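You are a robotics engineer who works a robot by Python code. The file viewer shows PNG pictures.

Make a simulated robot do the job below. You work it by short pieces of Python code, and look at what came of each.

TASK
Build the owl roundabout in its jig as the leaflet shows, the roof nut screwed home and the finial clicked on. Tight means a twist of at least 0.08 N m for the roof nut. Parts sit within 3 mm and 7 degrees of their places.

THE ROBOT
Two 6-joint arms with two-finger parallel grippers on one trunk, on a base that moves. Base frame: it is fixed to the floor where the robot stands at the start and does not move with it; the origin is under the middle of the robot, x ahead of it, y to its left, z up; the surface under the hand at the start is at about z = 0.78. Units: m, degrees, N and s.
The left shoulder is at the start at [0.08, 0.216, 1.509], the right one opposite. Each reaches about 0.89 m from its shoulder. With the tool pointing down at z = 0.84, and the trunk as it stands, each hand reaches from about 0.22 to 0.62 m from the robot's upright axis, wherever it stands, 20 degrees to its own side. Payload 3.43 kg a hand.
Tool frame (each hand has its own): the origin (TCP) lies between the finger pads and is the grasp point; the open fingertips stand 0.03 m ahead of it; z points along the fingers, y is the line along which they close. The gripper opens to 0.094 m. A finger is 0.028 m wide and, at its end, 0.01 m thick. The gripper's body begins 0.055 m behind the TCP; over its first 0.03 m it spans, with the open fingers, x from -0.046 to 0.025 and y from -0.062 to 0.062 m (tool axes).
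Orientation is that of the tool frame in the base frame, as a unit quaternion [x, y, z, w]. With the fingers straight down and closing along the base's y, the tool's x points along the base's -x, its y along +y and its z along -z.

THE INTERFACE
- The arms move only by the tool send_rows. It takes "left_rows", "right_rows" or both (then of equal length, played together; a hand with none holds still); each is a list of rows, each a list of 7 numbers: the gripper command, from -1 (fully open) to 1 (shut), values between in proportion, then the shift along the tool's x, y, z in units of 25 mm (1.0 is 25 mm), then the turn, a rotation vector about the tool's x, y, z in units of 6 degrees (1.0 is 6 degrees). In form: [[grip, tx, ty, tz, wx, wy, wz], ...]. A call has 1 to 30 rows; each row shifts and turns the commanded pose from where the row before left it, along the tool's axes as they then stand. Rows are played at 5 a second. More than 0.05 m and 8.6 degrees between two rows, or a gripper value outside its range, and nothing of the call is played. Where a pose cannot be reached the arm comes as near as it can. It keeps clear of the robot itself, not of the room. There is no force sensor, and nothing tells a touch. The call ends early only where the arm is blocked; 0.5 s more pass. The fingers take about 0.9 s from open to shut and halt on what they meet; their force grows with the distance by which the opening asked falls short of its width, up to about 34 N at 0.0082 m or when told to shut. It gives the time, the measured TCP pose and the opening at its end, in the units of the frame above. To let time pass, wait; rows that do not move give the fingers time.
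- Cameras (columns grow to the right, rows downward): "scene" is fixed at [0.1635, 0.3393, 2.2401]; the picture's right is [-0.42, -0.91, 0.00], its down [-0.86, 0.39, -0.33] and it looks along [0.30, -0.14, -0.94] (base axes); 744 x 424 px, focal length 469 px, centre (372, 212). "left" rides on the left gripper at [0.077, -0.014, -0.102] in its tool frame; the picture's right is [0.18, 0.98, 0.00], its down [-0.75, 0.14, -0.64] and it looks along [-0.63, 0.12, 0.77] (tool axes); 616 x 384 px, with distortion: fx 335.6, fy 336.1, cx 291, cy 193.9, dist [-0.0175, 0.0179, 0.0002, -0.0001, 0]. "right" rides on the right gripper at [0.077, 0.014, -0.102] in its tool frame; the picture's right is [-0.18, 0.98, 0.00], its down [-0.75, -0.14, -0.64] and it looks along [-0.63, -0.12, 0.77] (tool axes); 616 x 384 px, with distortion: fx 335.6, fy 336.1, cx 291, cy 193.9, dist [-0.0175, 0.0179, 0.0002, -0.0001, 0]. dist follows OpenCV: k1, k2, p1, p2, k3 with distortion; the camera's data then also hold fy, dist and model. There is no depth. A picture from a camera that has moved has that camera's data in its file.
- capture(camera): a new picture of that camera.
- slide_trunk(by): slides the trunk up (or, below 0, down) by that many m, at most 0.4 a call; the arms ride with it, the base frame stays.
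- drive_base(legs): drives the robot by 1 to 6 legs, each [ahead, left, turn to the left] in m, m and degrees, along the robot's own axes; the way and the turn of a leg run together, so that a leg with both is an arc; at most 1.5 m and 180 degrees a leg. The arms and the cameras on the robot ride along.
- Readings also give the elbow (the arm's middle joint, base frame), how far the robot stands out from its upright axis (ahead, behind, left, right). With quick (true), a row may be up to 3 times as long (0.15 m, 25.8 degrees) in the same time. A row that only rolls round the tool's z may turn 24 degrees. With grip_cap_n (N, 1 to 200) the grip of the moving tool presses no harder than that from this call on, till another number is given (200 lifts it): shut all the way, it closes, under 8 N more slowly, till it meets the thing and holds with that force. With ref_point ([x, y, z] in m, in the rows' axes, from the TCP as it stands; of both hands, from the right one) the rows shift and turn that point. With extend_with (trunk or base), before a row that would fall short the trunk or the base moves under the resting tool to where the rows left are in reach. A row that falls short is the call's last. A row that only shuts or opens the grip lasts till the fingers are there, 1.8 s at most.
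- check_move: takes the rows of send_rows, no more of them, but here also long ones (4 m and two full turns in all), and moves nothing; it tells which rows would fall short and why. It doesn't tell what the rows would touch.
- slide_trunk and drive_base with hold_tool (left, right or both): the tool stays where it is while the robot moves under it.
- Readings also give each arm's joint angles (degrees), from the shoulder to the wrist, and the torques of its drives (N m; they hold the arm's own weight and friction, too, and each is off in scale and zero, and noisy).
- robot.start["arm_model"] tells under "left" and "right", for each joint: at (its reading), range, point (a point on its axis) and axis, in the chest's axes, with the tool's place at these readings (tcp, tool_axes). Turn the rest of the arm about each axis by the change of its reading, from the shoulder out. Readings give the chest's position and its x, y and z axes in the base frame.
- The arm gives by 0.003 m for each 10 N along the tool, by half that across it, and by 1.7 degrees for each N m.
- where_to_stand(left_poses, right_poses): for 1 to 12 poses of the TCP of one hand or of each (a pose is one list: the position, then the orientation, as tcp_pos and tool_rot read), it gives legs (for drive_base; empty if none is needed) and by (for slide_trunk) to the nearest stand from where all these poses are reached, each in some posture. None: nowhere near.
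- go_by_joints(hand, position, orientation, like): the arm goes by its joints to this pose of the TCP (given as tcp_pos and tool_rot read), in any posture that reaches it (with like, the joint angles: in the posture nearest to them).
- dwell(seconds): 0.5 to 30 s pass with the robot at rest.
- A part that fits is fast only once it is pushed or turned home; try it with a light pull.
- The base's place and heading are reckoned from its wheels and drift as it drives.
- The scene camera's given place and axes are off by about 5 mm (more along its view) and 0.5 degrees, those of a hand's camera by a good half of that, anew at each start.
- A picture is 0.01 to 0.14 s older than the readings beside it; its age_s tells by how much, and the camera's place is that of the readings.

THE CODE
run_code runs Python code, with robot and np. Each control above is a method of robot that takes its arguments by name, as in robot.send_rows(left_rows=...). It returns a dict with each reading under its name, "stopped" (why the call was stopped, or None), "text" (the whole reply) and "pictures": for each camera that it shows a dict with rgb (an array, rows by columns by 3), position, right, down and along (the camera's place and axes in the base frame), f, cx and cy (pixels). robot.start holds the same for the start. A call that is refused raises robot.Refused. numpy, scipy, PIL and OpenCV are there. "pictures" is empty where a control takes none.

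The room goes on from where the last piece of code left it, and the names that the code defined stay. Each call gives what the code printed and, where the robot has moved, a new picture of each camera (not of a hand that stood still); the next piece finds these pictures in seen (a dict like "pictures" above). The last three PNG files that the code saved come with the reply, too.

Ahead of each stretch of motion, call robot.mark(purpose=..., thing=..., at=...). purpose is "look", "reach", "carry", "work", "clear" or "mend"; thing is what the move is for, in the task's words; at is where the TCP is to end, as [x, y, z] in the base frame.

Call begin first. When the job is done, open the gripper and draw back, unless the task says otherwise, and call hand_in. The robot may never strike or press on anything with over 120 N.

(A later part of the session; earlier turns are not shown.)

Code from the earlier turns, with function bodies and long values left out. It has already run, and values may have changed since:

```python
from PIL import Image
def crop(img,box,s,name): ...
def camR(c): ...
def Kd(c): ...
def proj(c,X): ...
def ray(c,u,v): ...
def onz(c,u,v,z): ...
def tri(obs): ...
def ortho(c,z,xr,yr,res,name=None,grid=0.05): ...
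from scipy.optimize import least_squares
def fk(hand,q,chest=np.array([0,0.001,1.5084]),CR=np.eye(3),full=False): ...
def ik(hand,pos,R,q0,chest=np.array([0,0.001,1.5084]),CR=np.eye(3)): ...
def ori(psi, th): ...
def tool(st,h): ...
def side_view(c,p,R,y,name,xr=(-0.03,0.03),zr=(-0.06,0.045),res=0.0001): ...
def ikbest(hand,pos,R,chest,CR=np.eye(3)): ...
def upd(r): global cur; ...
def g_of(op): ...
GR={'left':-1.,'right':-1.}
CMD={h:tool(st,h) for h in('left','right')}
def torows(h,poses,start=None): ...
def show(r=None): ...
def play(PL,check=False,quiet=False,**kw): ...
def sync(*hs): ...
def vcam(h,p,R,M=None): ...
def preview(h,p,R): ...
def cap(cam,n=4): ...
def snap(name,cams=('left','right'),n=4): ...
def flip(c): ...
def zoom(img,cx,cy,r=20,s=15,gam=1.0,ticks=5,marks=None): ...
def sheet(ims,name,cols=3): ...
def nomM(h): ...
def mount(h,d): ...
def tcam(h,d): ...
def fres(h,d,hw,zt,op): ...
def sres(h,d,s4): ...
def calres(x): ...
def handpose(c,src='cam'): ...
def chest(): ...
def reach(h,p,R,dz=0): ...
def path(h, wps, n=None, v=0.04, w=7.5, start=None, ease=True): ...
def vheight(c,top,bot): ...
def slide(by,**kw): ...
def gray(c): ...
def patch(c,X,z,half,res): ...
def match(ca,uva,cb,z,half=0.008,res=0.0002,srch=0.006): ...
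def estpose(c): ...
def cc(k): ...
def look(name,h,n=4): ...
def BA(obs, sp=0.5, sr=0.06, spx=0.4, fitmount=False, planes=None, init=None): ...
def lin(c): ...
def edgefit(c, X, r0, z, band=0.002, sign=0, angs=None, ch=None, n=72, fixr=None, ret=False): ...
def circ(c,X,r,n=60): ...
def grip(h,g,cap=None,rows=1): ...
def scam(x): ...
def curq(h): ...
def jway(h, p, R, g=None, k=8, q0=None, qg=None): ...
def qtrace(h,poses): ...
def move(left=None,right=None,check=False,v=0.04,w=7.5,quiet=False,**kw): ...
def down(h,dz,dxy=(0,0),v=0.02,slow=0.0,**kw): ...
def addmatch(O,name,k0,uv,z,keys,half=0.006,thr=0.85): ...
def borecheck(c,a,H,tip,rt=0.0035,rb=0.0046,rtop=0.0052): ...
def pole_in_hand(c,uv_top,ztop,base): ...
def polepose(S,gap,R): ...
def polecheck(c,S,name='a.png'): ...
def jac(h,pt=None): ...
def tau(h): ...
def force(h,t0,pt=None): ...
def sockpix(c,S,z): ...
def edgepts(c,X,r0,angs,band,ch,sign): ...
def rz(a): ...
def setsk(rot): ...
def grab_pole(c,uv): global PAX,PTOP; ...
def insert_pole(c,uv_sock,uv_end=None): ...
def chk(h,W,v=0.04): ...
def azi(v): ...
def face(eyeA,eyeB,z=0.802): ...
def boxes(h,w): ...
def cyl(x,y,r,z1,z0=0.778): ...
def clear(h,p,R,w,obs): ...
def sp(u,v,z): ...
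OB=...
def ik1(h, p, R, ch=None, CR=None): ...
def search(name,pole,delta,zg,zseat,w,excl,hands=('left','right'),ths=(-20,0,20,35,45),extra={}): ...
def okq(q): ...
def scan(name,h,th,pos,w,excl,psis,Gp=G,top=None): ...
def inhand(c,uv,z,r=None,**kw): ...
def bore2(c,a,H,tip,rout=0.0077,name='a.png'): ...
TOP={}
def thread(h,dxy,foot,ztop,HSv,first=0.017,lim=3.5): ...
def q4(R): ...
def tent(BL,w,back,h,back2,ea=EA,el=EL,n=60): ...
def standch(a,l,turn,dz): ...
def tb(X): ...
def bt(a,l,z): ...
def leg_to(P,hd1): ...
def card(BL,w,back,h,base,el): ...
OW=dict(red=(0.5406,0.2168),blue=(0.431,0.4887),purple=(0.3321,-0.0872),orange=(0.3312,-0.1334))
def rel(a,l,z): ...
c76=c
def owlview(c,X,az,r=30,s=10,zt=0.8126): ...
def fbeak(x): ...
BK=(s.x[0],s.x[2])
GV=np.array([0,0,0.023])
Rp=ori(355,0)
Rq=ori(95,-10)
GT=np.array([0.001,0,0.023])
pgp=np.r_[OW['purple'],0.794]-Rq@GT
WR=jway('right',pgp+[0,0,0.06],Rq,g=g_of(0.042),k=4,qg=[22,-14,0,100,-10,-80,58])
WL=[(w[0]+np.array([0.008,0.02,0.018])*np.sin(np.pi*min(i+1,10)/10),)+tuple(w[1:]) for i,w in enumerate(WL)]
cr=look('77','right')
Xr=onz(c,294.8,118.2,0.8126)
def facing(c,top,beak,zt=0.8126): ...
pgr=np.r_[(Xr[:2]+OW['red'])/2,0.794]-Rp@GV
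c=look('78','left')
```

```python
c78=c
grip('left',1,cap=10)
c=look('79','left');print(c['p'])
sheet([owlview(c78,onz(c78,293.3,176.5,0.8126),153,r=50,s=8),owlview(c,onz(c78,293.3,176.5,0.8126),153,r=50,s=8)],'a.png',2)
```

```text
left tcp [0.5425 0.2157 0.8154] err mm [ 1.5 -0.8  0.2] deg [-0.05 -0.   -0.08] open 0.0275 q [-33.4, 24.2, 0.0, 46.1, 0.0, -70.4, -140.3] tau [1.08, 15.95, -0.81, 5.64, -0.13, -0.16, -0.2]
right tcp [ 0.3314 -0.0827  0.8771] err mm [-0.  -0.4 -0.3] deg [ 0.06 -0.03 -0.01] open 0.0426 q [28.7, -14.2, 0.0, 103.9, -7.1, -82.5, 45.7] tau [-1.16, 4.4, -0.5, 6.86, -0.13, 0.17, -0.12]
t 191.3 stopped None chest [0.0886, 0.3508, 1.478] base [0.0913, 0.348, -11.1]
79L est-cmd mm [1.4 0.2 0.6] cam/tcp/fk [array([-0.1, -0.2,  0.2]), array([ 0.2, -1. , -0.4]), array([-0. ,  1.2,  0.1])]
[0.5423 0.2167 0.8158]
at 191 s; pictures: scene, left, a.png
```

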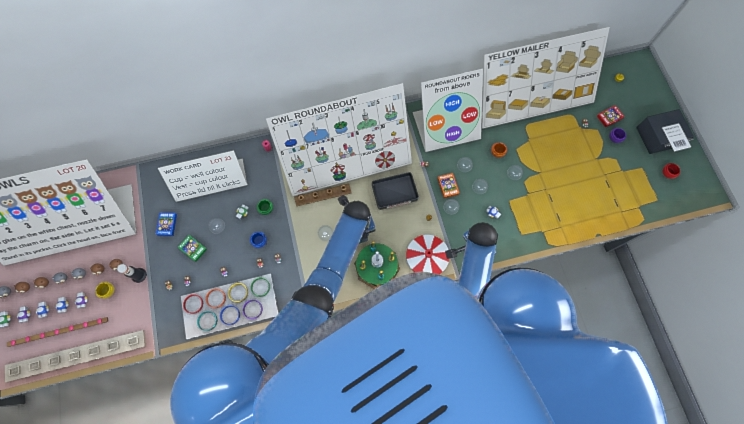

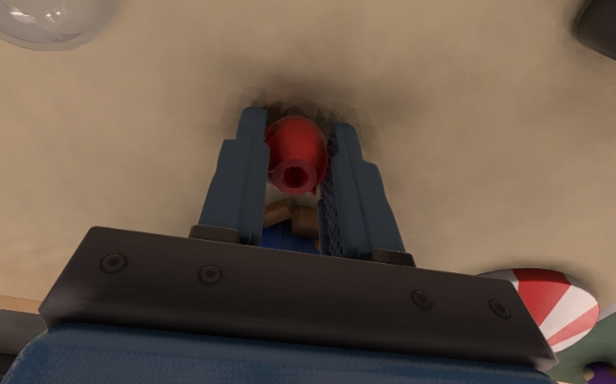

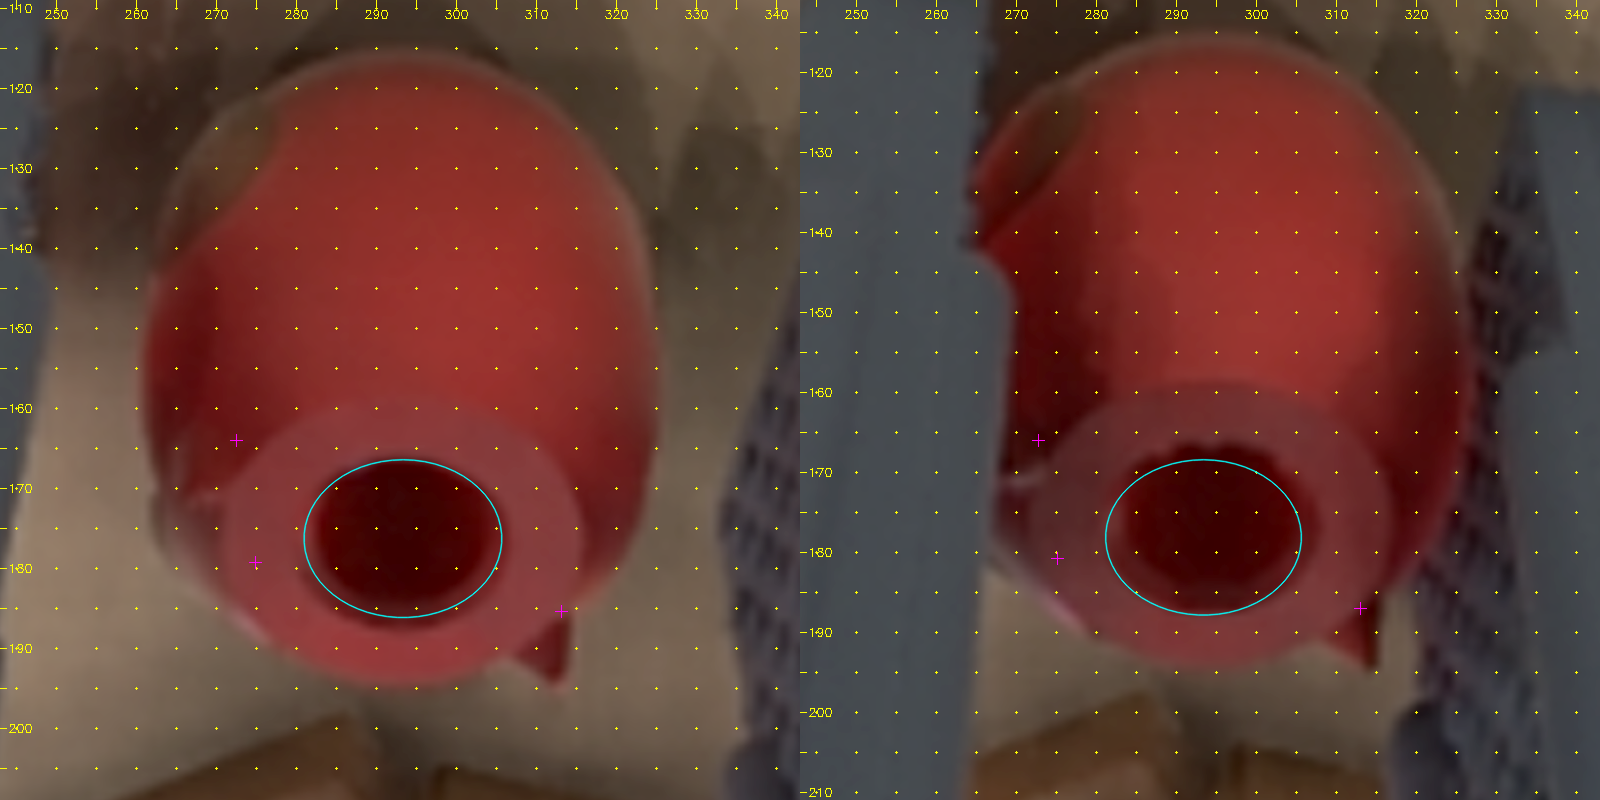

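```python
HO=inhand(c,(295,176.4),0.8126);OH=0.0345
Ro=ori(101.5,0)
pf=np.r_[TOP['R'][:2],0.909+0.022+OH]-Ro@HO
p,R=CMD['left']
W=[(p+[0.003,0,0.03],R,1,0.02),(np.array([0.548,0.205,0.91]),ori(15,0)),(np.array([0.525,0.17,0.965]),ori(60,0)),(np.array([0.47,0.148,0.975]),ori(95,0)),(pf+[0,-0.003,0.004],Ro,1,0.02),(pf,Ro,1,0.006)]
OBx={k:v for k,v in OB.items() if k!='red'}
print([clear('left',p,R,0.028,OBx) for p,R,g in path('left',W,w=8.2)])
robot.mark(purpose='carry',thing='red owl',at=list(np.r_[TOP['R'][:2],0.879]-Ro@HO))
move(left=W,w=8.2,quiet=True)
c=look('80','left')
def owlchk(c,HO,tip,name='a.png'):
    a=c['p']+c['R']@HO;print('owl top',a,'pole',tip,'axis at tip px',proj(c,np.r_[a[:2],tip[2]]),'pole px',proj(c,tip))
    u=(proj(c,a)[0]+proj(c,tip)[0])/2
    sheet([zoom(c,*u,65,6,gam=0.7,marks=[circ(c,a,0.0048),circ(c,tip,0.0036)]),zoom(c,*proj(c,tip)[0],15,26,gam=0.7,marks=[proj(c,tip)])],name,2)
    return a
a=owlchk(c,HO,TOP['R'])
```

```text
in hand [0.001  0.0001 0.0032]
[(13, 'poleF'), (15, 'poleF'), (26, 'poleF'), (48, 'poleF'), (43, 'poleF'), (35, 'poleF'), (30, 'poleF'), (25, 'poleF'), (29, 'poleF'), (36, 'poleF'), (32, 'poleF'), (32, 'poleF'), (37, 'shaft'), (37, 'shaft'), (34, 'poleR'), (31, 'shaft'), (24, 'shaft'), (22, 'shaft')]
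80L est-cmd mm [-0.3  1.8  0.2] cam/tcp/fk [array([-0.3, -1. , -0.6]), array([ 0.3, -0.2,  0.8]), array([-0. ,  1.2, -0.2])]
owl top [0.4223 0.1613 0.9657] pole [0.4226 0.1595 0.909 ] axis at tip px [[294.7973 109.6553]] pole px [[294.0118 112.7382]]
at 195 s; pictures: scene, left, a.png
```

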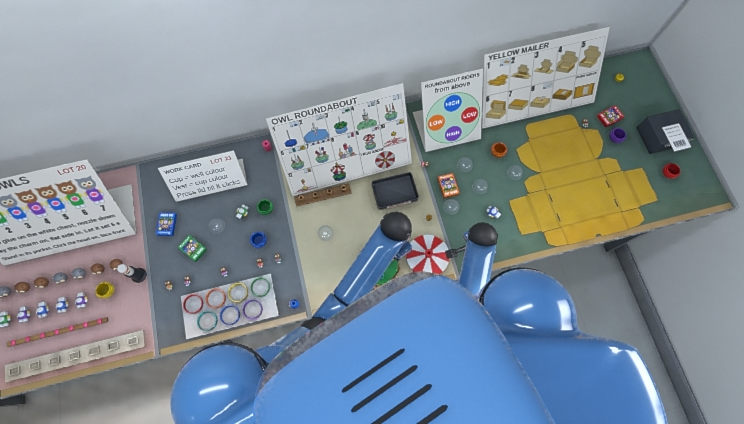

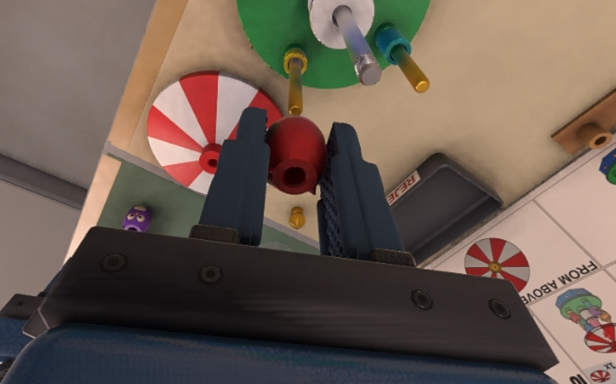

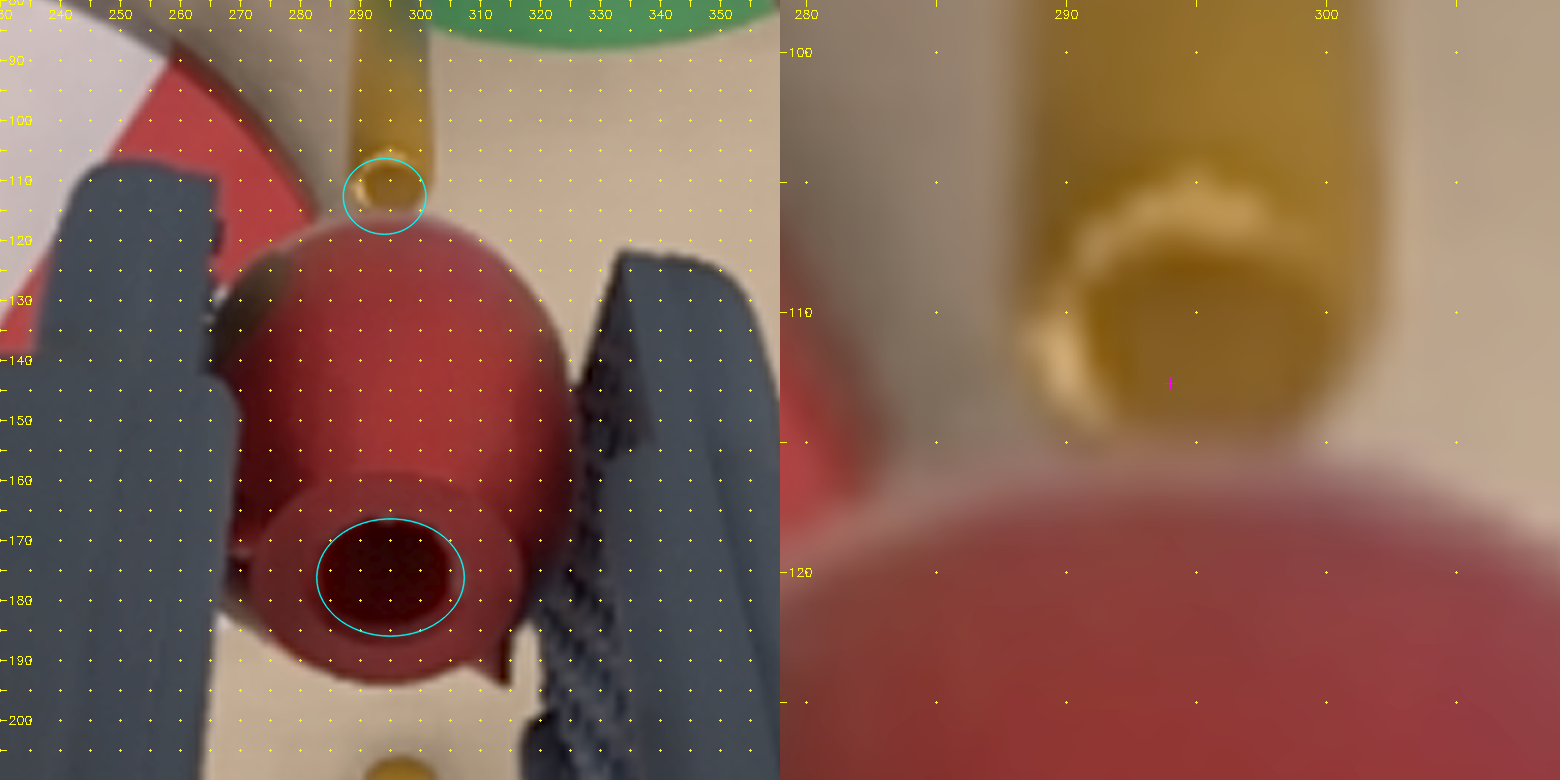

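```python
X=onz(c,295.2,111.6,0.909);d=(X-a)[:2];print(X,d)
def owlon(h,d,HO,name,gap=0.022):
    p,R=CMD[h];t0=tau(h);p=p+np.r_[d,0]
    move(**{h:[(p+[0,0,-(gap-0.004)],R,1,0.008),(p+[0,0,-(gap+0.014)],R,1,0.004)]},quiet=True)
    c=look(name,h);a=c['p']+c['R']@HO;print(a,force(h,t0,a))
    sheet([zoom(c,*proj(c,a-[0,0,0.02])[0],65,6,gam=0.7,marks=[circ(c,a,0.0048)])],'a.png',1);return c,t0
c,t0=owlon('left',d,HO,'81')
```

```text
[0.4229 0.1603 0.909 ] [ 0.0006 -0.0009]
81L est-cmd mm [ 0.7 -0.8 -0.5] cam/tcp/fk [array([-0.2, -0.3,  0. ]), array([-0.5, -0.5, -0.8]), array([0.7, 0.8, 0.8])]
[0.4236 0.1595 0.9292] ('hand pushes with', array([ 0. , -0. ,  0.4]), 'z only', np.float64(0.3))
at 197 s; pictures: scene, left, a.png
```

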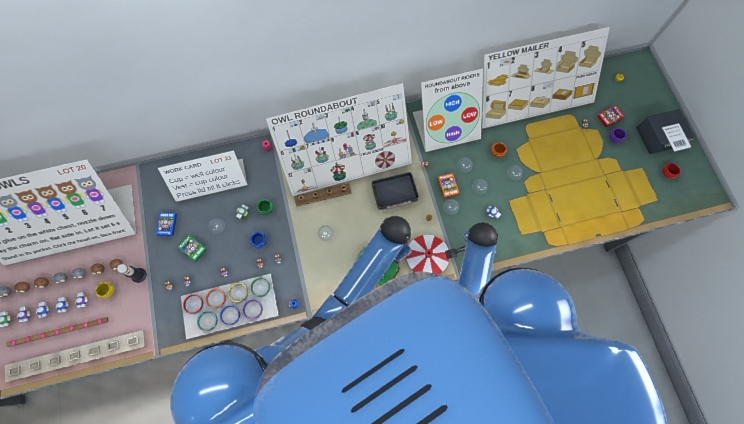

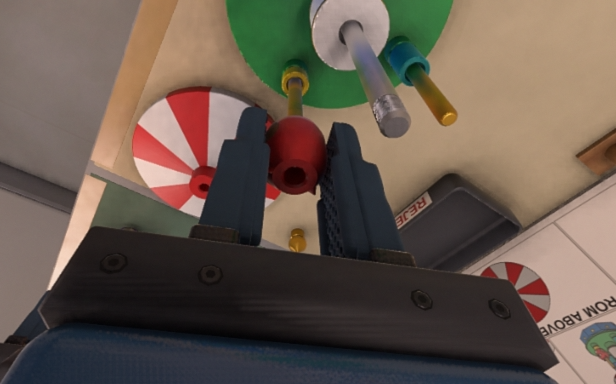

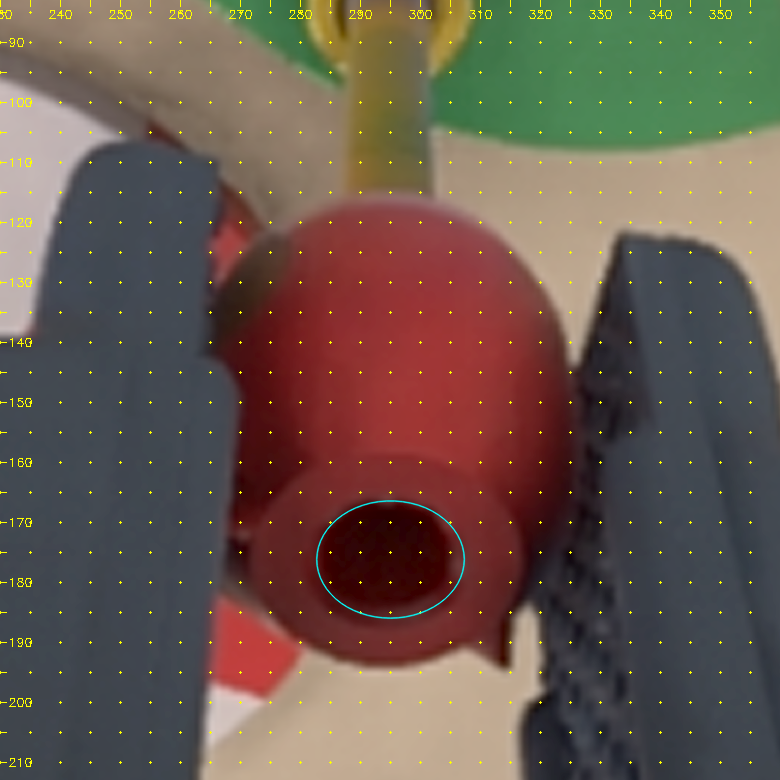

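```python
p,R=CMD['left']
pe=np.array([0.423,0.1598,0.879])-R@HO
move(left=[(pe+[0,0,0.01],R,1,0.014),(pe,R,1,0.006)],quiet=True)
c=look('82','left');a=c['p']+c['R']@HO;print(a,force('left',t0,a))
Image.fromarray(c['rgb']).resize((1232,768),Image.BICUBIC).save('a.png')
```

```text
82L est-cmd mm [-0.4 -0.3  0.8] cam/tcp/fk [array([-0.8, -1.6,  0.6]), array([ 0.3,  0.2, -0.7]), array([0.5, 1.3, 0.1])]
[0.4226 0.1595 0.8798] ('hand pushes with', array([ 0. ,  0.2, -0.4]), 'z only', np.float64(0.1))
at 199 s; pictures: scene, left, a.png
```

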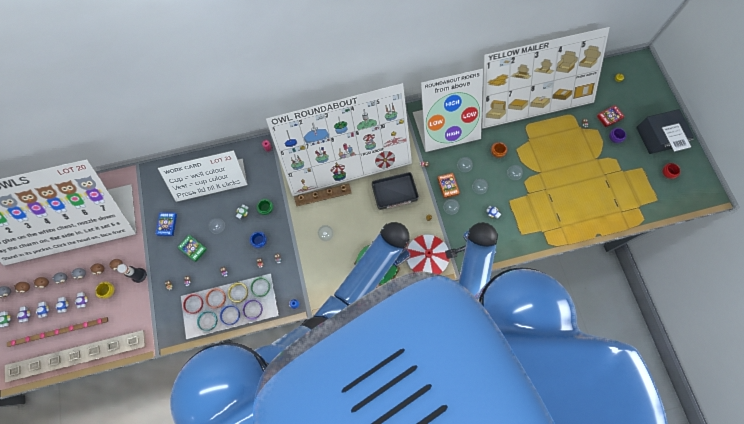

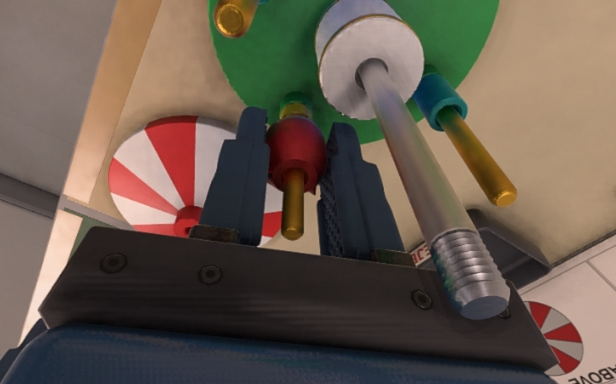

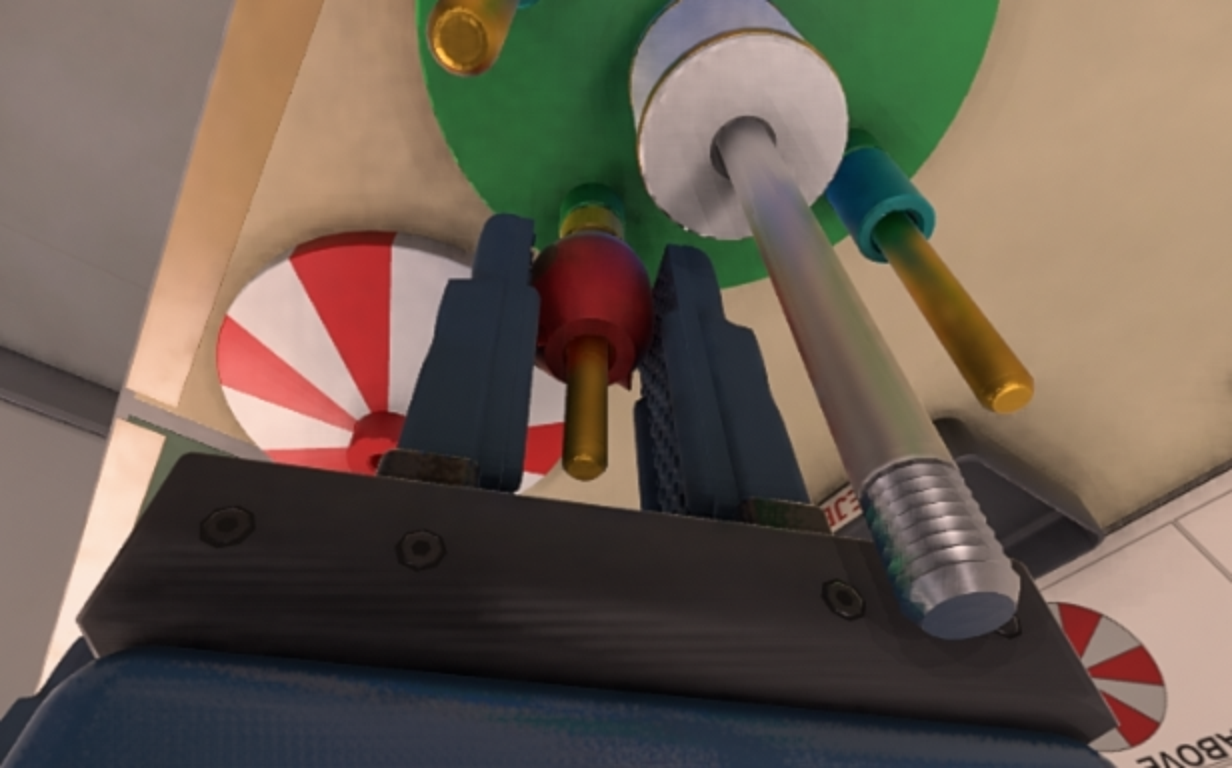

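```python
p,R=CMD['left']
robot.mark(purpose='clear',thing='red owl',at=list(p+[0,-0.003,0.085]))
grip('left',g_of(0.039))
move(left=[(p+[0,0,0.03],R,GR['left'],0.02),(p+[0,-0.003,0.085],R,GR['left'],0.03)],quiet=True)
c=look('83','left')
Image.fromarray(c['rgb']).resize((1232,768),Image.BICUBIC).save('b.png')
OB['red']=cyl(0.4228,0.1598,0.014,0.8765,0.842)
Rb=ori(247,0);pgb=np.r_[OW['blue'],0.794]-Rb@GV+[-0.001,-0.001,0]
WL=[(np.array([0.485,0.155,0.975]),ori(108,0),g_of(0.042)),(np.array([0.525,0.24,0.965]),ori(140,0)),(np.array([0.49,0.38,0.925]),ori(200,0)),(pgb+[0,0,0.055],Rb)]
OW['purple']=(0.3306,-0.0885);OW['orange']=(0.3299,-0.1342)
pgp=np.r_[OW['purple'],0.794]-Rq@GT
print([clear('left',p,R,0.042,OB) for p,R,g in path('left',WL,w=8.2)])
robot.mark(purpose='reach',thing='blue owl',at=list(pgb))
move(left=WL,right=[(pgp+[0,0,0.04],Rq),(pgp,Rq)],w=8.2,quiet=True)
c=look('84','left');cr=look('84','right')
sheet([owlview(c,np.array(OW['blue']),70,r=50,s=8),owlview(cr,np.array(OW['purple']),96,r=50,s=8)],'a.png',2)
```

```text
left tcp [0.4231 0.1586 0.882 ] err mm [ 0.4  0.1 -1. ] deg [-0.05 -0.06 -0.02] open 0.0387 q [-49.7, 14.3, 0.0, 73.6, 0.2, -87.6, -17.5] tau [1.09, 14.27, -0.72, 6.2, -0.12, -0.15, -0.15]
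right tcp [ 0.3314 -0.0827  0.8772] err mm [-0.  -0.4 -0.2] deg [ 0.06 -0.03 -0.01] open 0.0426 q [28.7, -14.2, 0.0, 103.9, -7.1, -82.5, 45.7] tau [-1.41, 3.97, -0.14, 6.83, -0.11, 0.25, -0.09]
t 199.5 stopped None chest [0.0886, 0.3508, 1.478] base [0.0913, 0.348, -11.1]
83L est-cmd mm [-0.1 -0.5 -0.5] cam/tcp/fk [array([-0.9, -0.6, -0.1]), array([ 0.1, -0.8,  0. ]), array([0.8, 1.4, 0.1])]
[(30, 'poleR'), (38, 'poleR'), (34, 'shaft'), (30, 'poleF'), (28, 'poleF'), (36, 'poleF'), (43, 'poleF'), (47, 'poleL'), (49, 'poleL'), (55, 'poleL'), (63, 'poleL'), (74, 'poleL'), (87, 'poleL'), (102, 'poleL'), (84, 'blue'), (65, 'blue'), (51, 'blue'), (42, 'blue'), (33, 'blue'), (29, 'blue')]
84L est-cmd mm [-0.   0.6 -0.6] cam/tcp/fk [array([-0.4, -1.2, -0. ]), array([ 0.3, -0.4,  0.1]), array([ 0. ,  1.7, -0.1])]
84R est-cmd mm [0.9 0.8 0.6] cam/tcp/fk [array([ 1.2, -0.4,  0.3]), array([-0.6, -0.4, -0.5]), array([-0.6,  0.8,  0.1])]
at 205 s; pictures: scene, right, left, b.png, a.png
```

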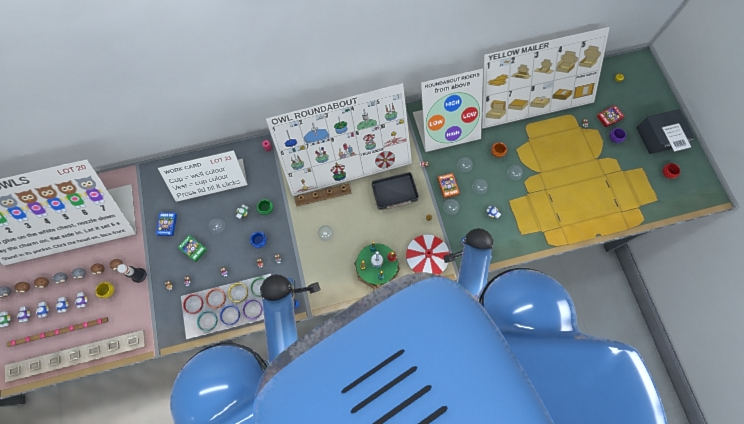

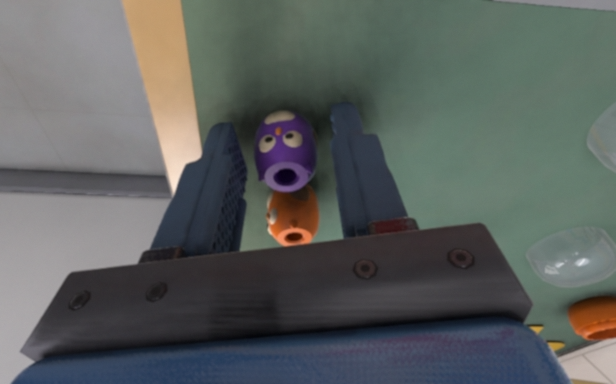

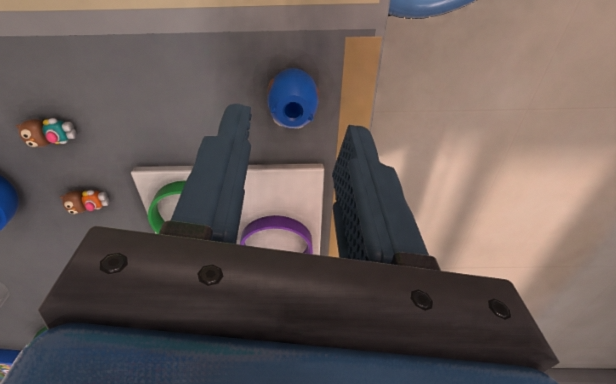

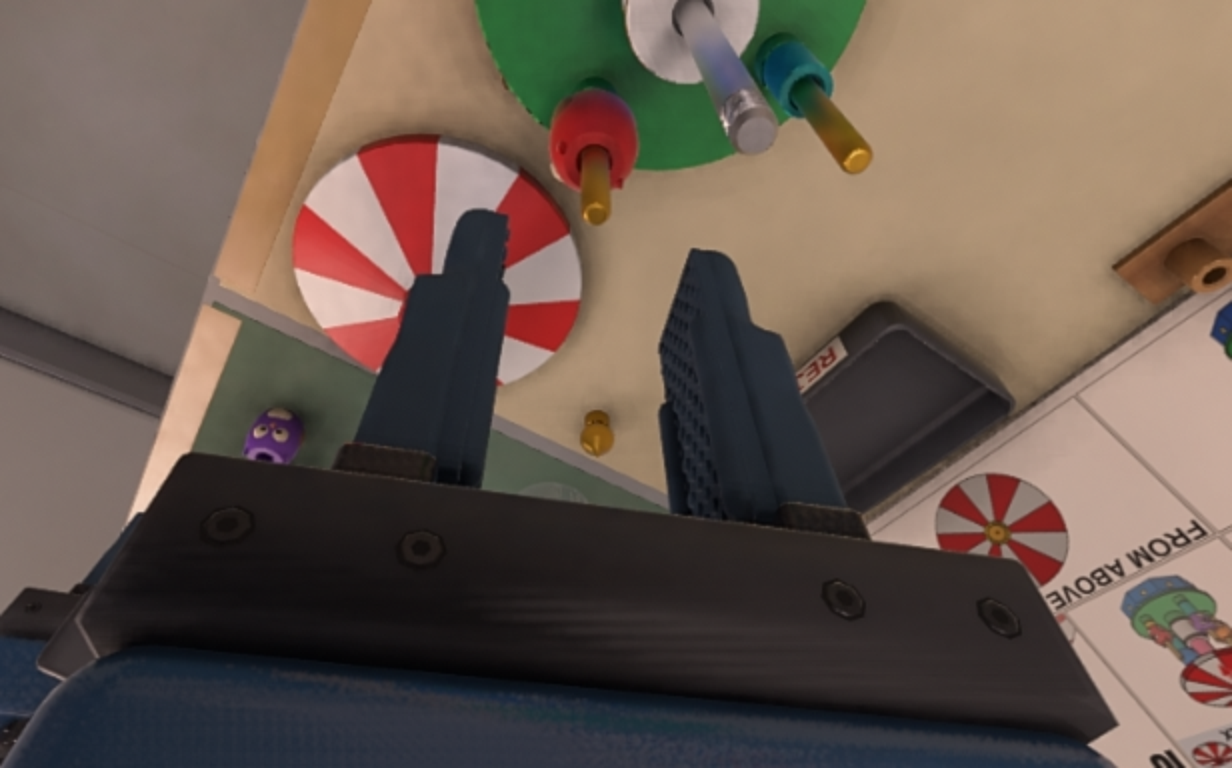

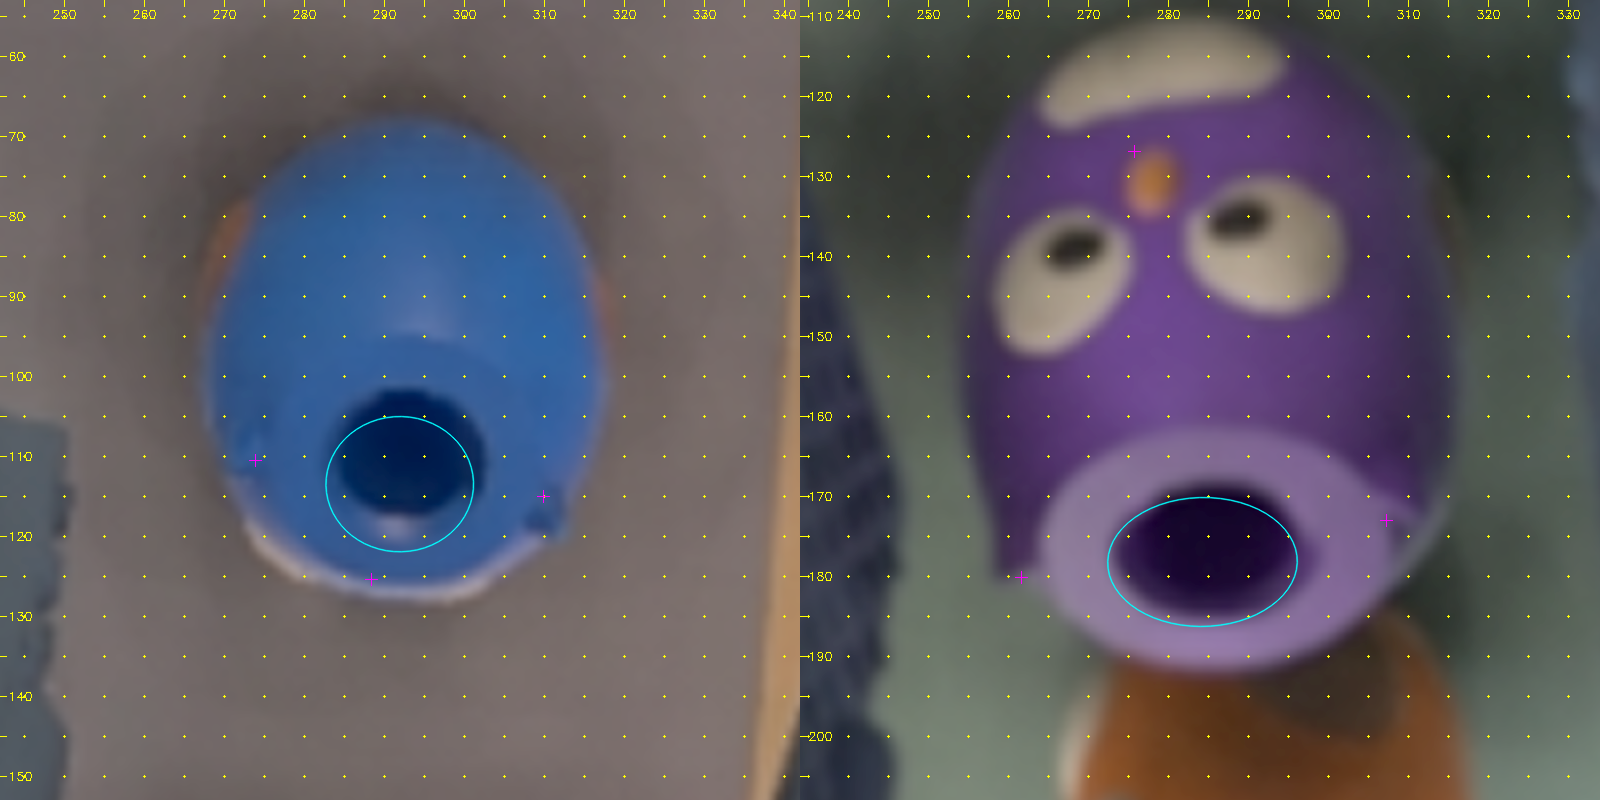

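```python
c84=c
Xb=onz(c,292.8,110.8,0.8126);e1,e2=onz(c,273,110.8,0.8126),onz(c,310.3,118.5,0.8126);print('blue',Xb,np.degrees(np.arctan2(*(e2-e1)[1::-1]))-90)
c77=cc('77L');e1,e2=onz(c77,274,112,0.8126),onz(c77,309.3,132,0.8126);print('red by ears',np.degrees(np.arctan2(*(e2-e1)[1::-1]))-90)
print(facing(cr,(286,177.2),(277.8,131)))
robot.mark(purpose='reach',thing='purple owl',at=list(pgp))
grip('right',1,cap=10)
cr=look('85','right')
ims=[owlview(cr,np.array(OW['purple']),96,r=50,s=7)]
for k in('53L',):
    ims.append(owlview(cc(k),Xb,70,r=50,s=7))
sheet(ims,'a.png',2)
```

```text
blue [0.4302 0.4872 0.8126] 65.06179743686047
red by ears -206.06875447260114
(array([ 0.3314, -0.0879,  0.8126]), np.float64(95.91847891979545), array([0.2, 1.3]))
left tcp [0.4307 0.4877 0.8717] err mm [ 0.7 -0.6  0.3] deg [-0.01 -0.13  0.08] open 0.0416 q [-3.3, -19.5, 0.0, 107.7, -0.1, -88.2, 81.4] tau [1.03, 2.21, -1.14, 6.44, -0.06, -0.19, -0.19]
right tcp [ 0.3312 -0.0854  0.8173] err mm [-0.1 -0.7 -0.1] deg [-0.08  0.08  0.08] open 0.0284 q [29.1, -11.8, 0.0, 91.0, -7.4, -72.4, 46.6] tau [-1.51, 4.31, -0.49, 6.98, -0.1, 0.14, -0.14]
t 206.8 stopped None chest [0.0886, 0.3508, 1.478] base [0.0913, 0.348, -11.1]
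85R est-cmd mm [ 0.4 -0.3  0.5] cam/tcp/fk [array([ 1.2, -0.4,  0.4]), array([-0.5, -0.4, -0.5]), array([-0.7,  0.9,  0.2])]
at 207 s; pictures: scene, right, a.png
```

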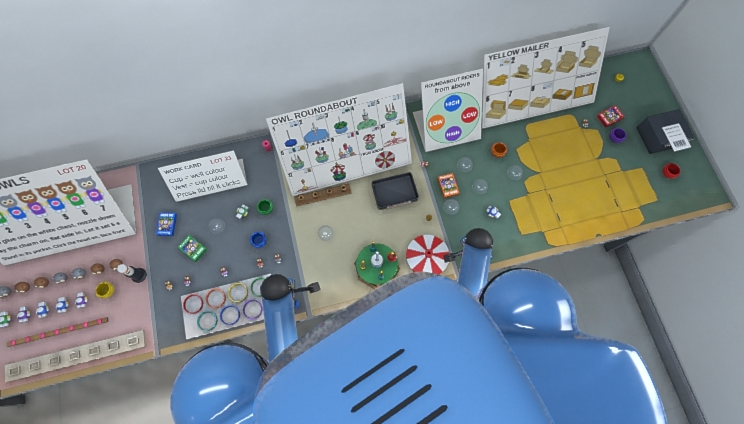

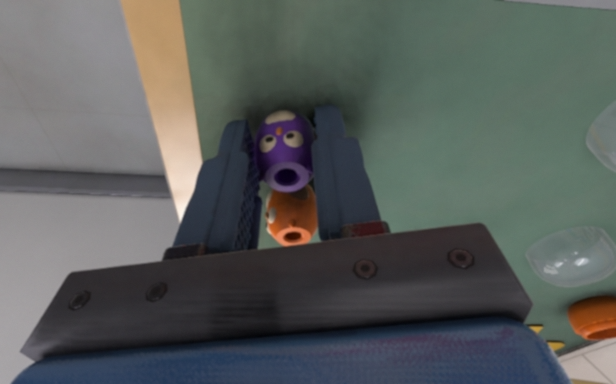

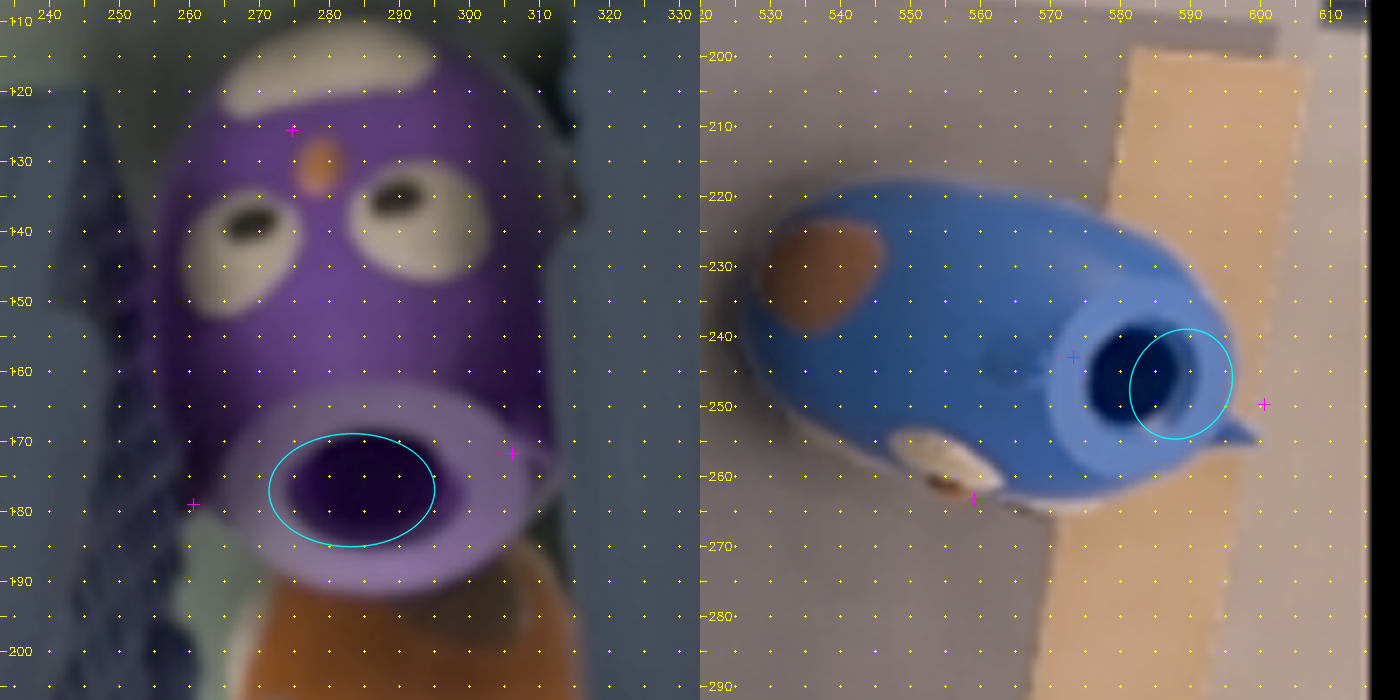

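```python
HOr=inhand(cr,(286.5,177.2),0.8126)
Rn=ori(168.5,-10)
pf=np.r_[TOP['N'][:2],0.909+0.024+OH]-Rn@HOr
p,R=CMD['right']
W=[(p+[0,0.003,0.035],R,1,0.02),(np.array([0.335,-0.02,0.915]),ori(110,-10)),(np.array([0.345,0.12,0.965]),ori(150,-10)),(pf+[-0.015,-0.015,0.005],Rn,1,0.03),(pf,Rn,1,0.01)]
OBx={k:v for k,v in OB.items() if k!='purple'}
print([clear('right',p,R,0.028,OBx) for p,R,g in path('right',W,w=8.2)],clear('right',pf-[0,0,0.07],Rn,0.04,{k:v for k,v in OBx.items() if k!='poleN'}))
robot.mark(purpose='carry',thing='purple owl',at=list(np.r_[TOP['N'][:2],0.898]-Rn@HOr))
move(right=W,w=8.2,quiet=True)
cr=look('86','right')
a=owlchk(cr,HOr,TOP['N'])
```

```text
in hand [-0.0028 -0.0001  0.0058]
[(17, 'orange'), (20, 'orange'), (49, 'orange'), (71, 'roof'), (64, 'roof'), (67, 'roof'), (77, 'roof'), (86, 'poleR'), (66, 'poleR'), (52, 'poleR'), (42, 'poleN'), (37, 'poleN'), (35, 'shaft'), (31, 'shaft'), (30, 'shaft')] (12, 'shaft')
86R est-cmd mm [-1.9 -0.5 -2. ] cam/tcp/fk [array([-0.1,  0. ,  0.3]), array([ 0.3, -0.9, -0.7]), array([-0.1,  0.9,  0.4])]
owl top [0.3839 0.2126 0.9655] pole [0.3858 0.2131 0.909 ] axis at tip px [[284.0254  96.4933]] pole px [[286.272   99.1493]]
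at 210 s; pictures: scene, right, a.png
```

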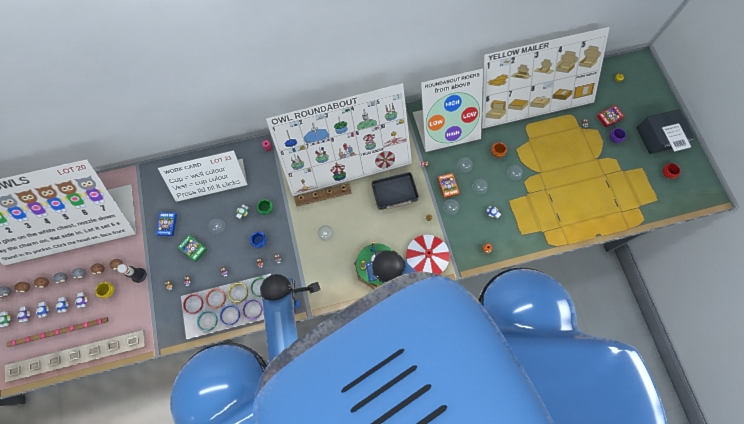

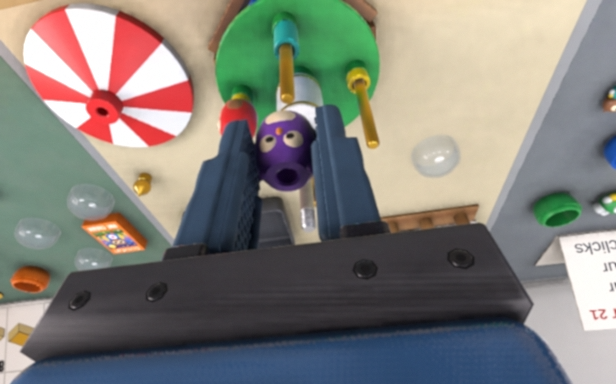

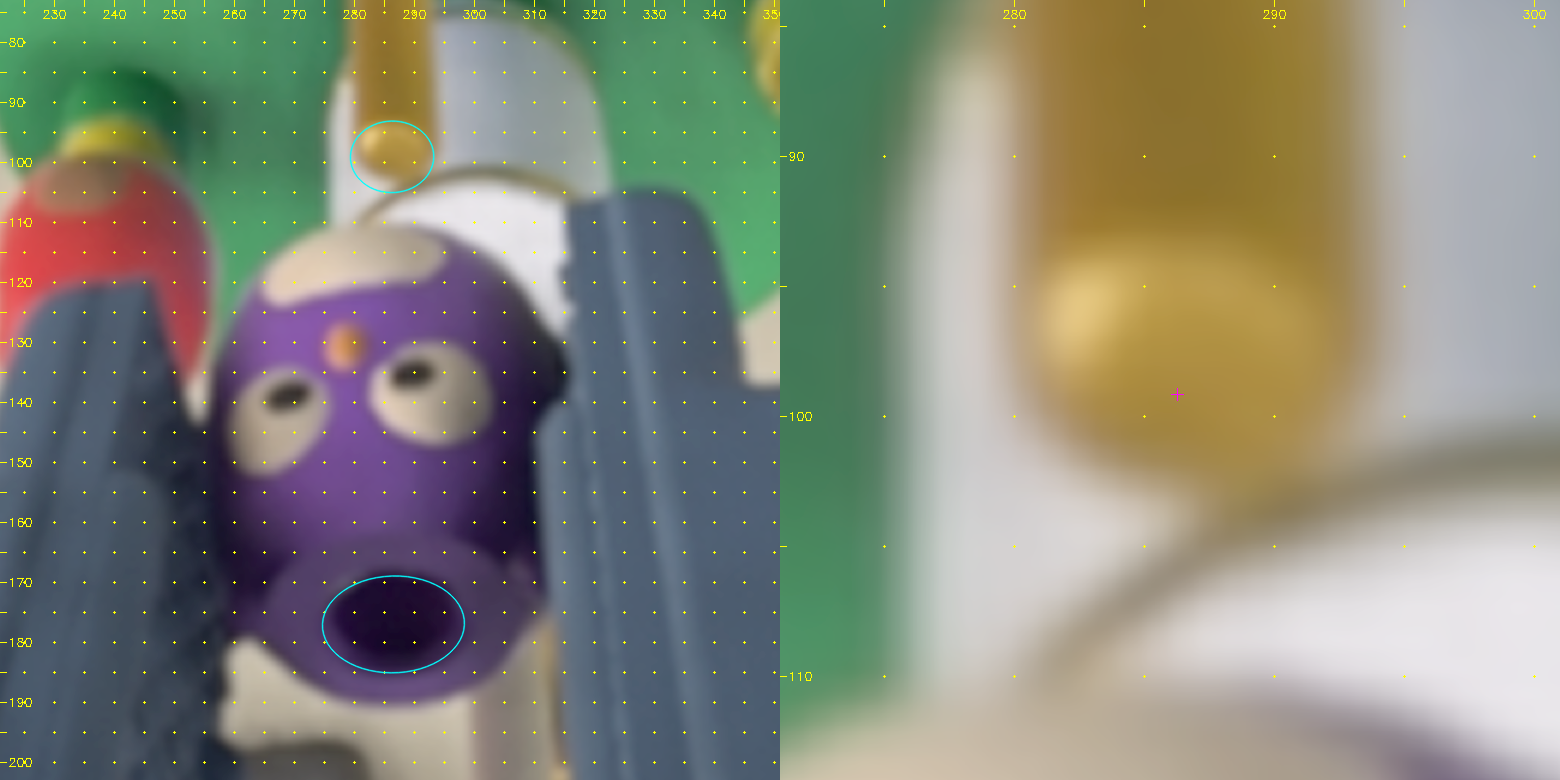

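```python
X=onz(cr,286.8,99.0,0.909);print(X)
def owlon2(h,X,HO,name,ht=0.0345):
    p,R=CMD[h];t0=tau(h)
    pt=np.r_[X[:2],X[2]+0.004+ht]-R@HO
    move(**{h:[(pt,R,1,0.008)]},quiet=True)
    c=look(name+'a',h);e=(pt-c['p'])[:2];print('left over',e)
    p,R=CMD[h];p=p+np.r_[e*(0.7 if np.linalg.norm(e)>0.0008 else 0),0]
    move(**{h:[(p-[0,0,0.002],R,1,0.003),(p-[0,0,0.018],R,1,0.004)]},quiet=True)
    c=look(name,h);a=c['p']+c['R']@HO;print(a,force(h,t0,a))
    sheet([zoom(c,*proj(c,a-[0,0,0.02])[0],65,6,gam=0.7,marks=[circ(c,a,0.0048)])],'a.png',1);return c,t0
cr,t0=owlon2('right',X,HOr,'87')
```

```text
[0.3858 0.2134 0.909 ]
87aR est-cmd mm [-0.5 -0.1 -0.8] cam/tcp/fk [array([ 0.3, -0.7, -0.4]), array([-0.4, -0.3, -0.2]), array([0. , 0.9, 0.6])]
left over [0.0005 0.0001]
87R est-cmd mm [1.8 1.6 0.7] cam/tcp/fk [array([0.6, 0.4, 0.3]), array([-0.8, -1.1, -1.4]), array([0.2, 0.7, 1.1])]
[0.3871 0.2149 0.9295] ('hand pushes with', array([-0.1,  0. , -0.4]), 'z only', np.float64(-0.1))
at 213 s; pictures: scene, right, a.png
```

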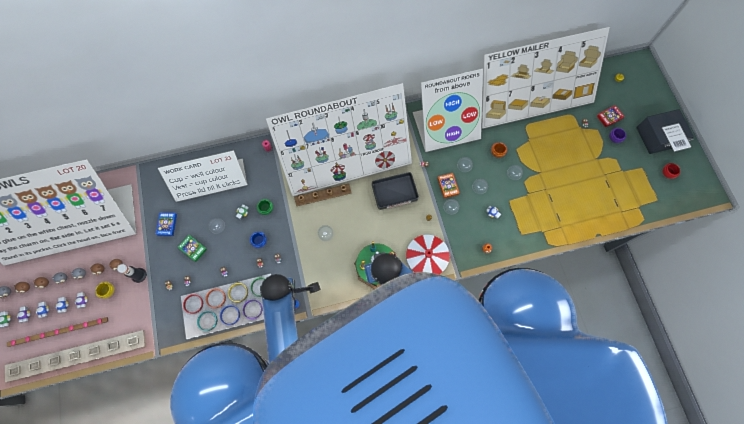

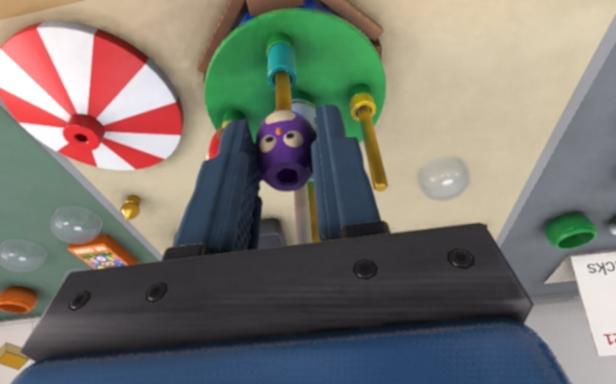

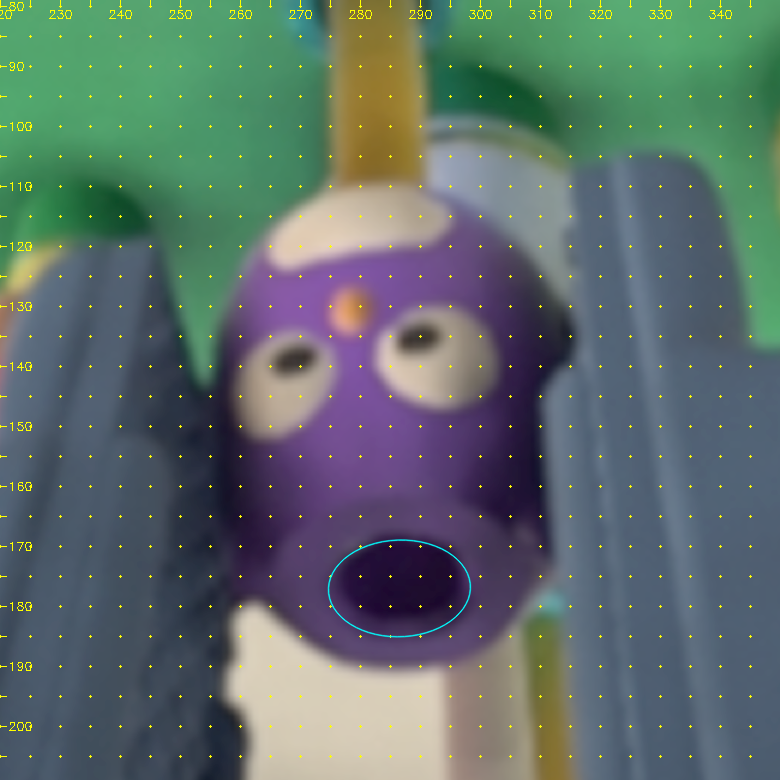

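```python
def owlseat(h,foot,ztop,HO,t0,name,thing,away,up=0.07):
    p,R=CMD[h];pe=np.r_[foot[:2],ztop]-R@HO
    move(**{h:[(pe+[0,0,0.008],R,1,0.013),(pe,R,1,0.005)]},quiet=True)
    c=look(name,h);a=c['p']+c['R']@HO;f=force(h,t0,a);print(a,f)
    Image.fromarray(c['rgb'][:300,120:480]).resize((900,750),Image.BICUBIC).save('b.png')
    if abs(f[3])>3: return None
    p,R=CMD[h];robot.mark(purpose='clear',thing=thing,at=list(p+np.r_[away,up]))
    grip(h,g_of(0.040))
    move(**{h:[(p+[0,0,0.028],R,GR[h],0.018),(p+np.r_[away,up],R,GR[h],0.03)]},quiet=True)
    c=look(name+'u',h);Image.fromarray(c['rgb']).resize((1232,768),Image.BICUBIC).save('a.png');return c
cr=owlseat('right',(0.3858,0.2128),0.898,HOr,t0,'88','purple owl',(-0.012,0.0),up=0.06)
```

```text
88R est-cmd mm [-0.8 -0.9 -0.7] cam/tcp/fk [array([ 0.6,  0.1, -0.1]), array([-0.9, -1.1, -0.2]), array([0.3, 1.1, 0.3])]
[0.385  0.2119 0.8973] ('hand pushes with', array([ 0. , -0.1,  0. ]), 'z only', np.float64(-0.2))
left tcp [0.4307 0.4878 0.8717] err mm [ 0.7 -0.5  0.3] deg [-0.01 -0.13  0.08] open 0.0416 q [-3.3, -19.5, 0.0, 107.7, -0.1, -88.2, 81.4] tau [1.08, 2.02, -1.11, 6.4, -0.04, -0.14, -0.16]
right tcp [0.3805 0.2117 0.9021] err mm [-0.8 -1.  -0.4] deg [-0.02  0.01  0.03] open 0.0397 q [-34.8, -18.1, 0.0, 111.5, -5.7, -85.2, 35.3] tau [-1.29, 3.22, -0.79, 7.46, -0.15, 0.23, -0.14]
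t 215.1 stopped None chest [0.0885, 0.3509, 1.478] base [0.0913, 0.348, -11.1]
88uR est-cmd mm [-1.4  0.2 -0.1] cam/tcp/fk [array([-0.3, -0.6,  0.4]), array([-0.2, -0.7, -0.5]), array([0.5, 1.3, 0. ])]
at 216 s; pictures: scene, right, b.png, a.png
```

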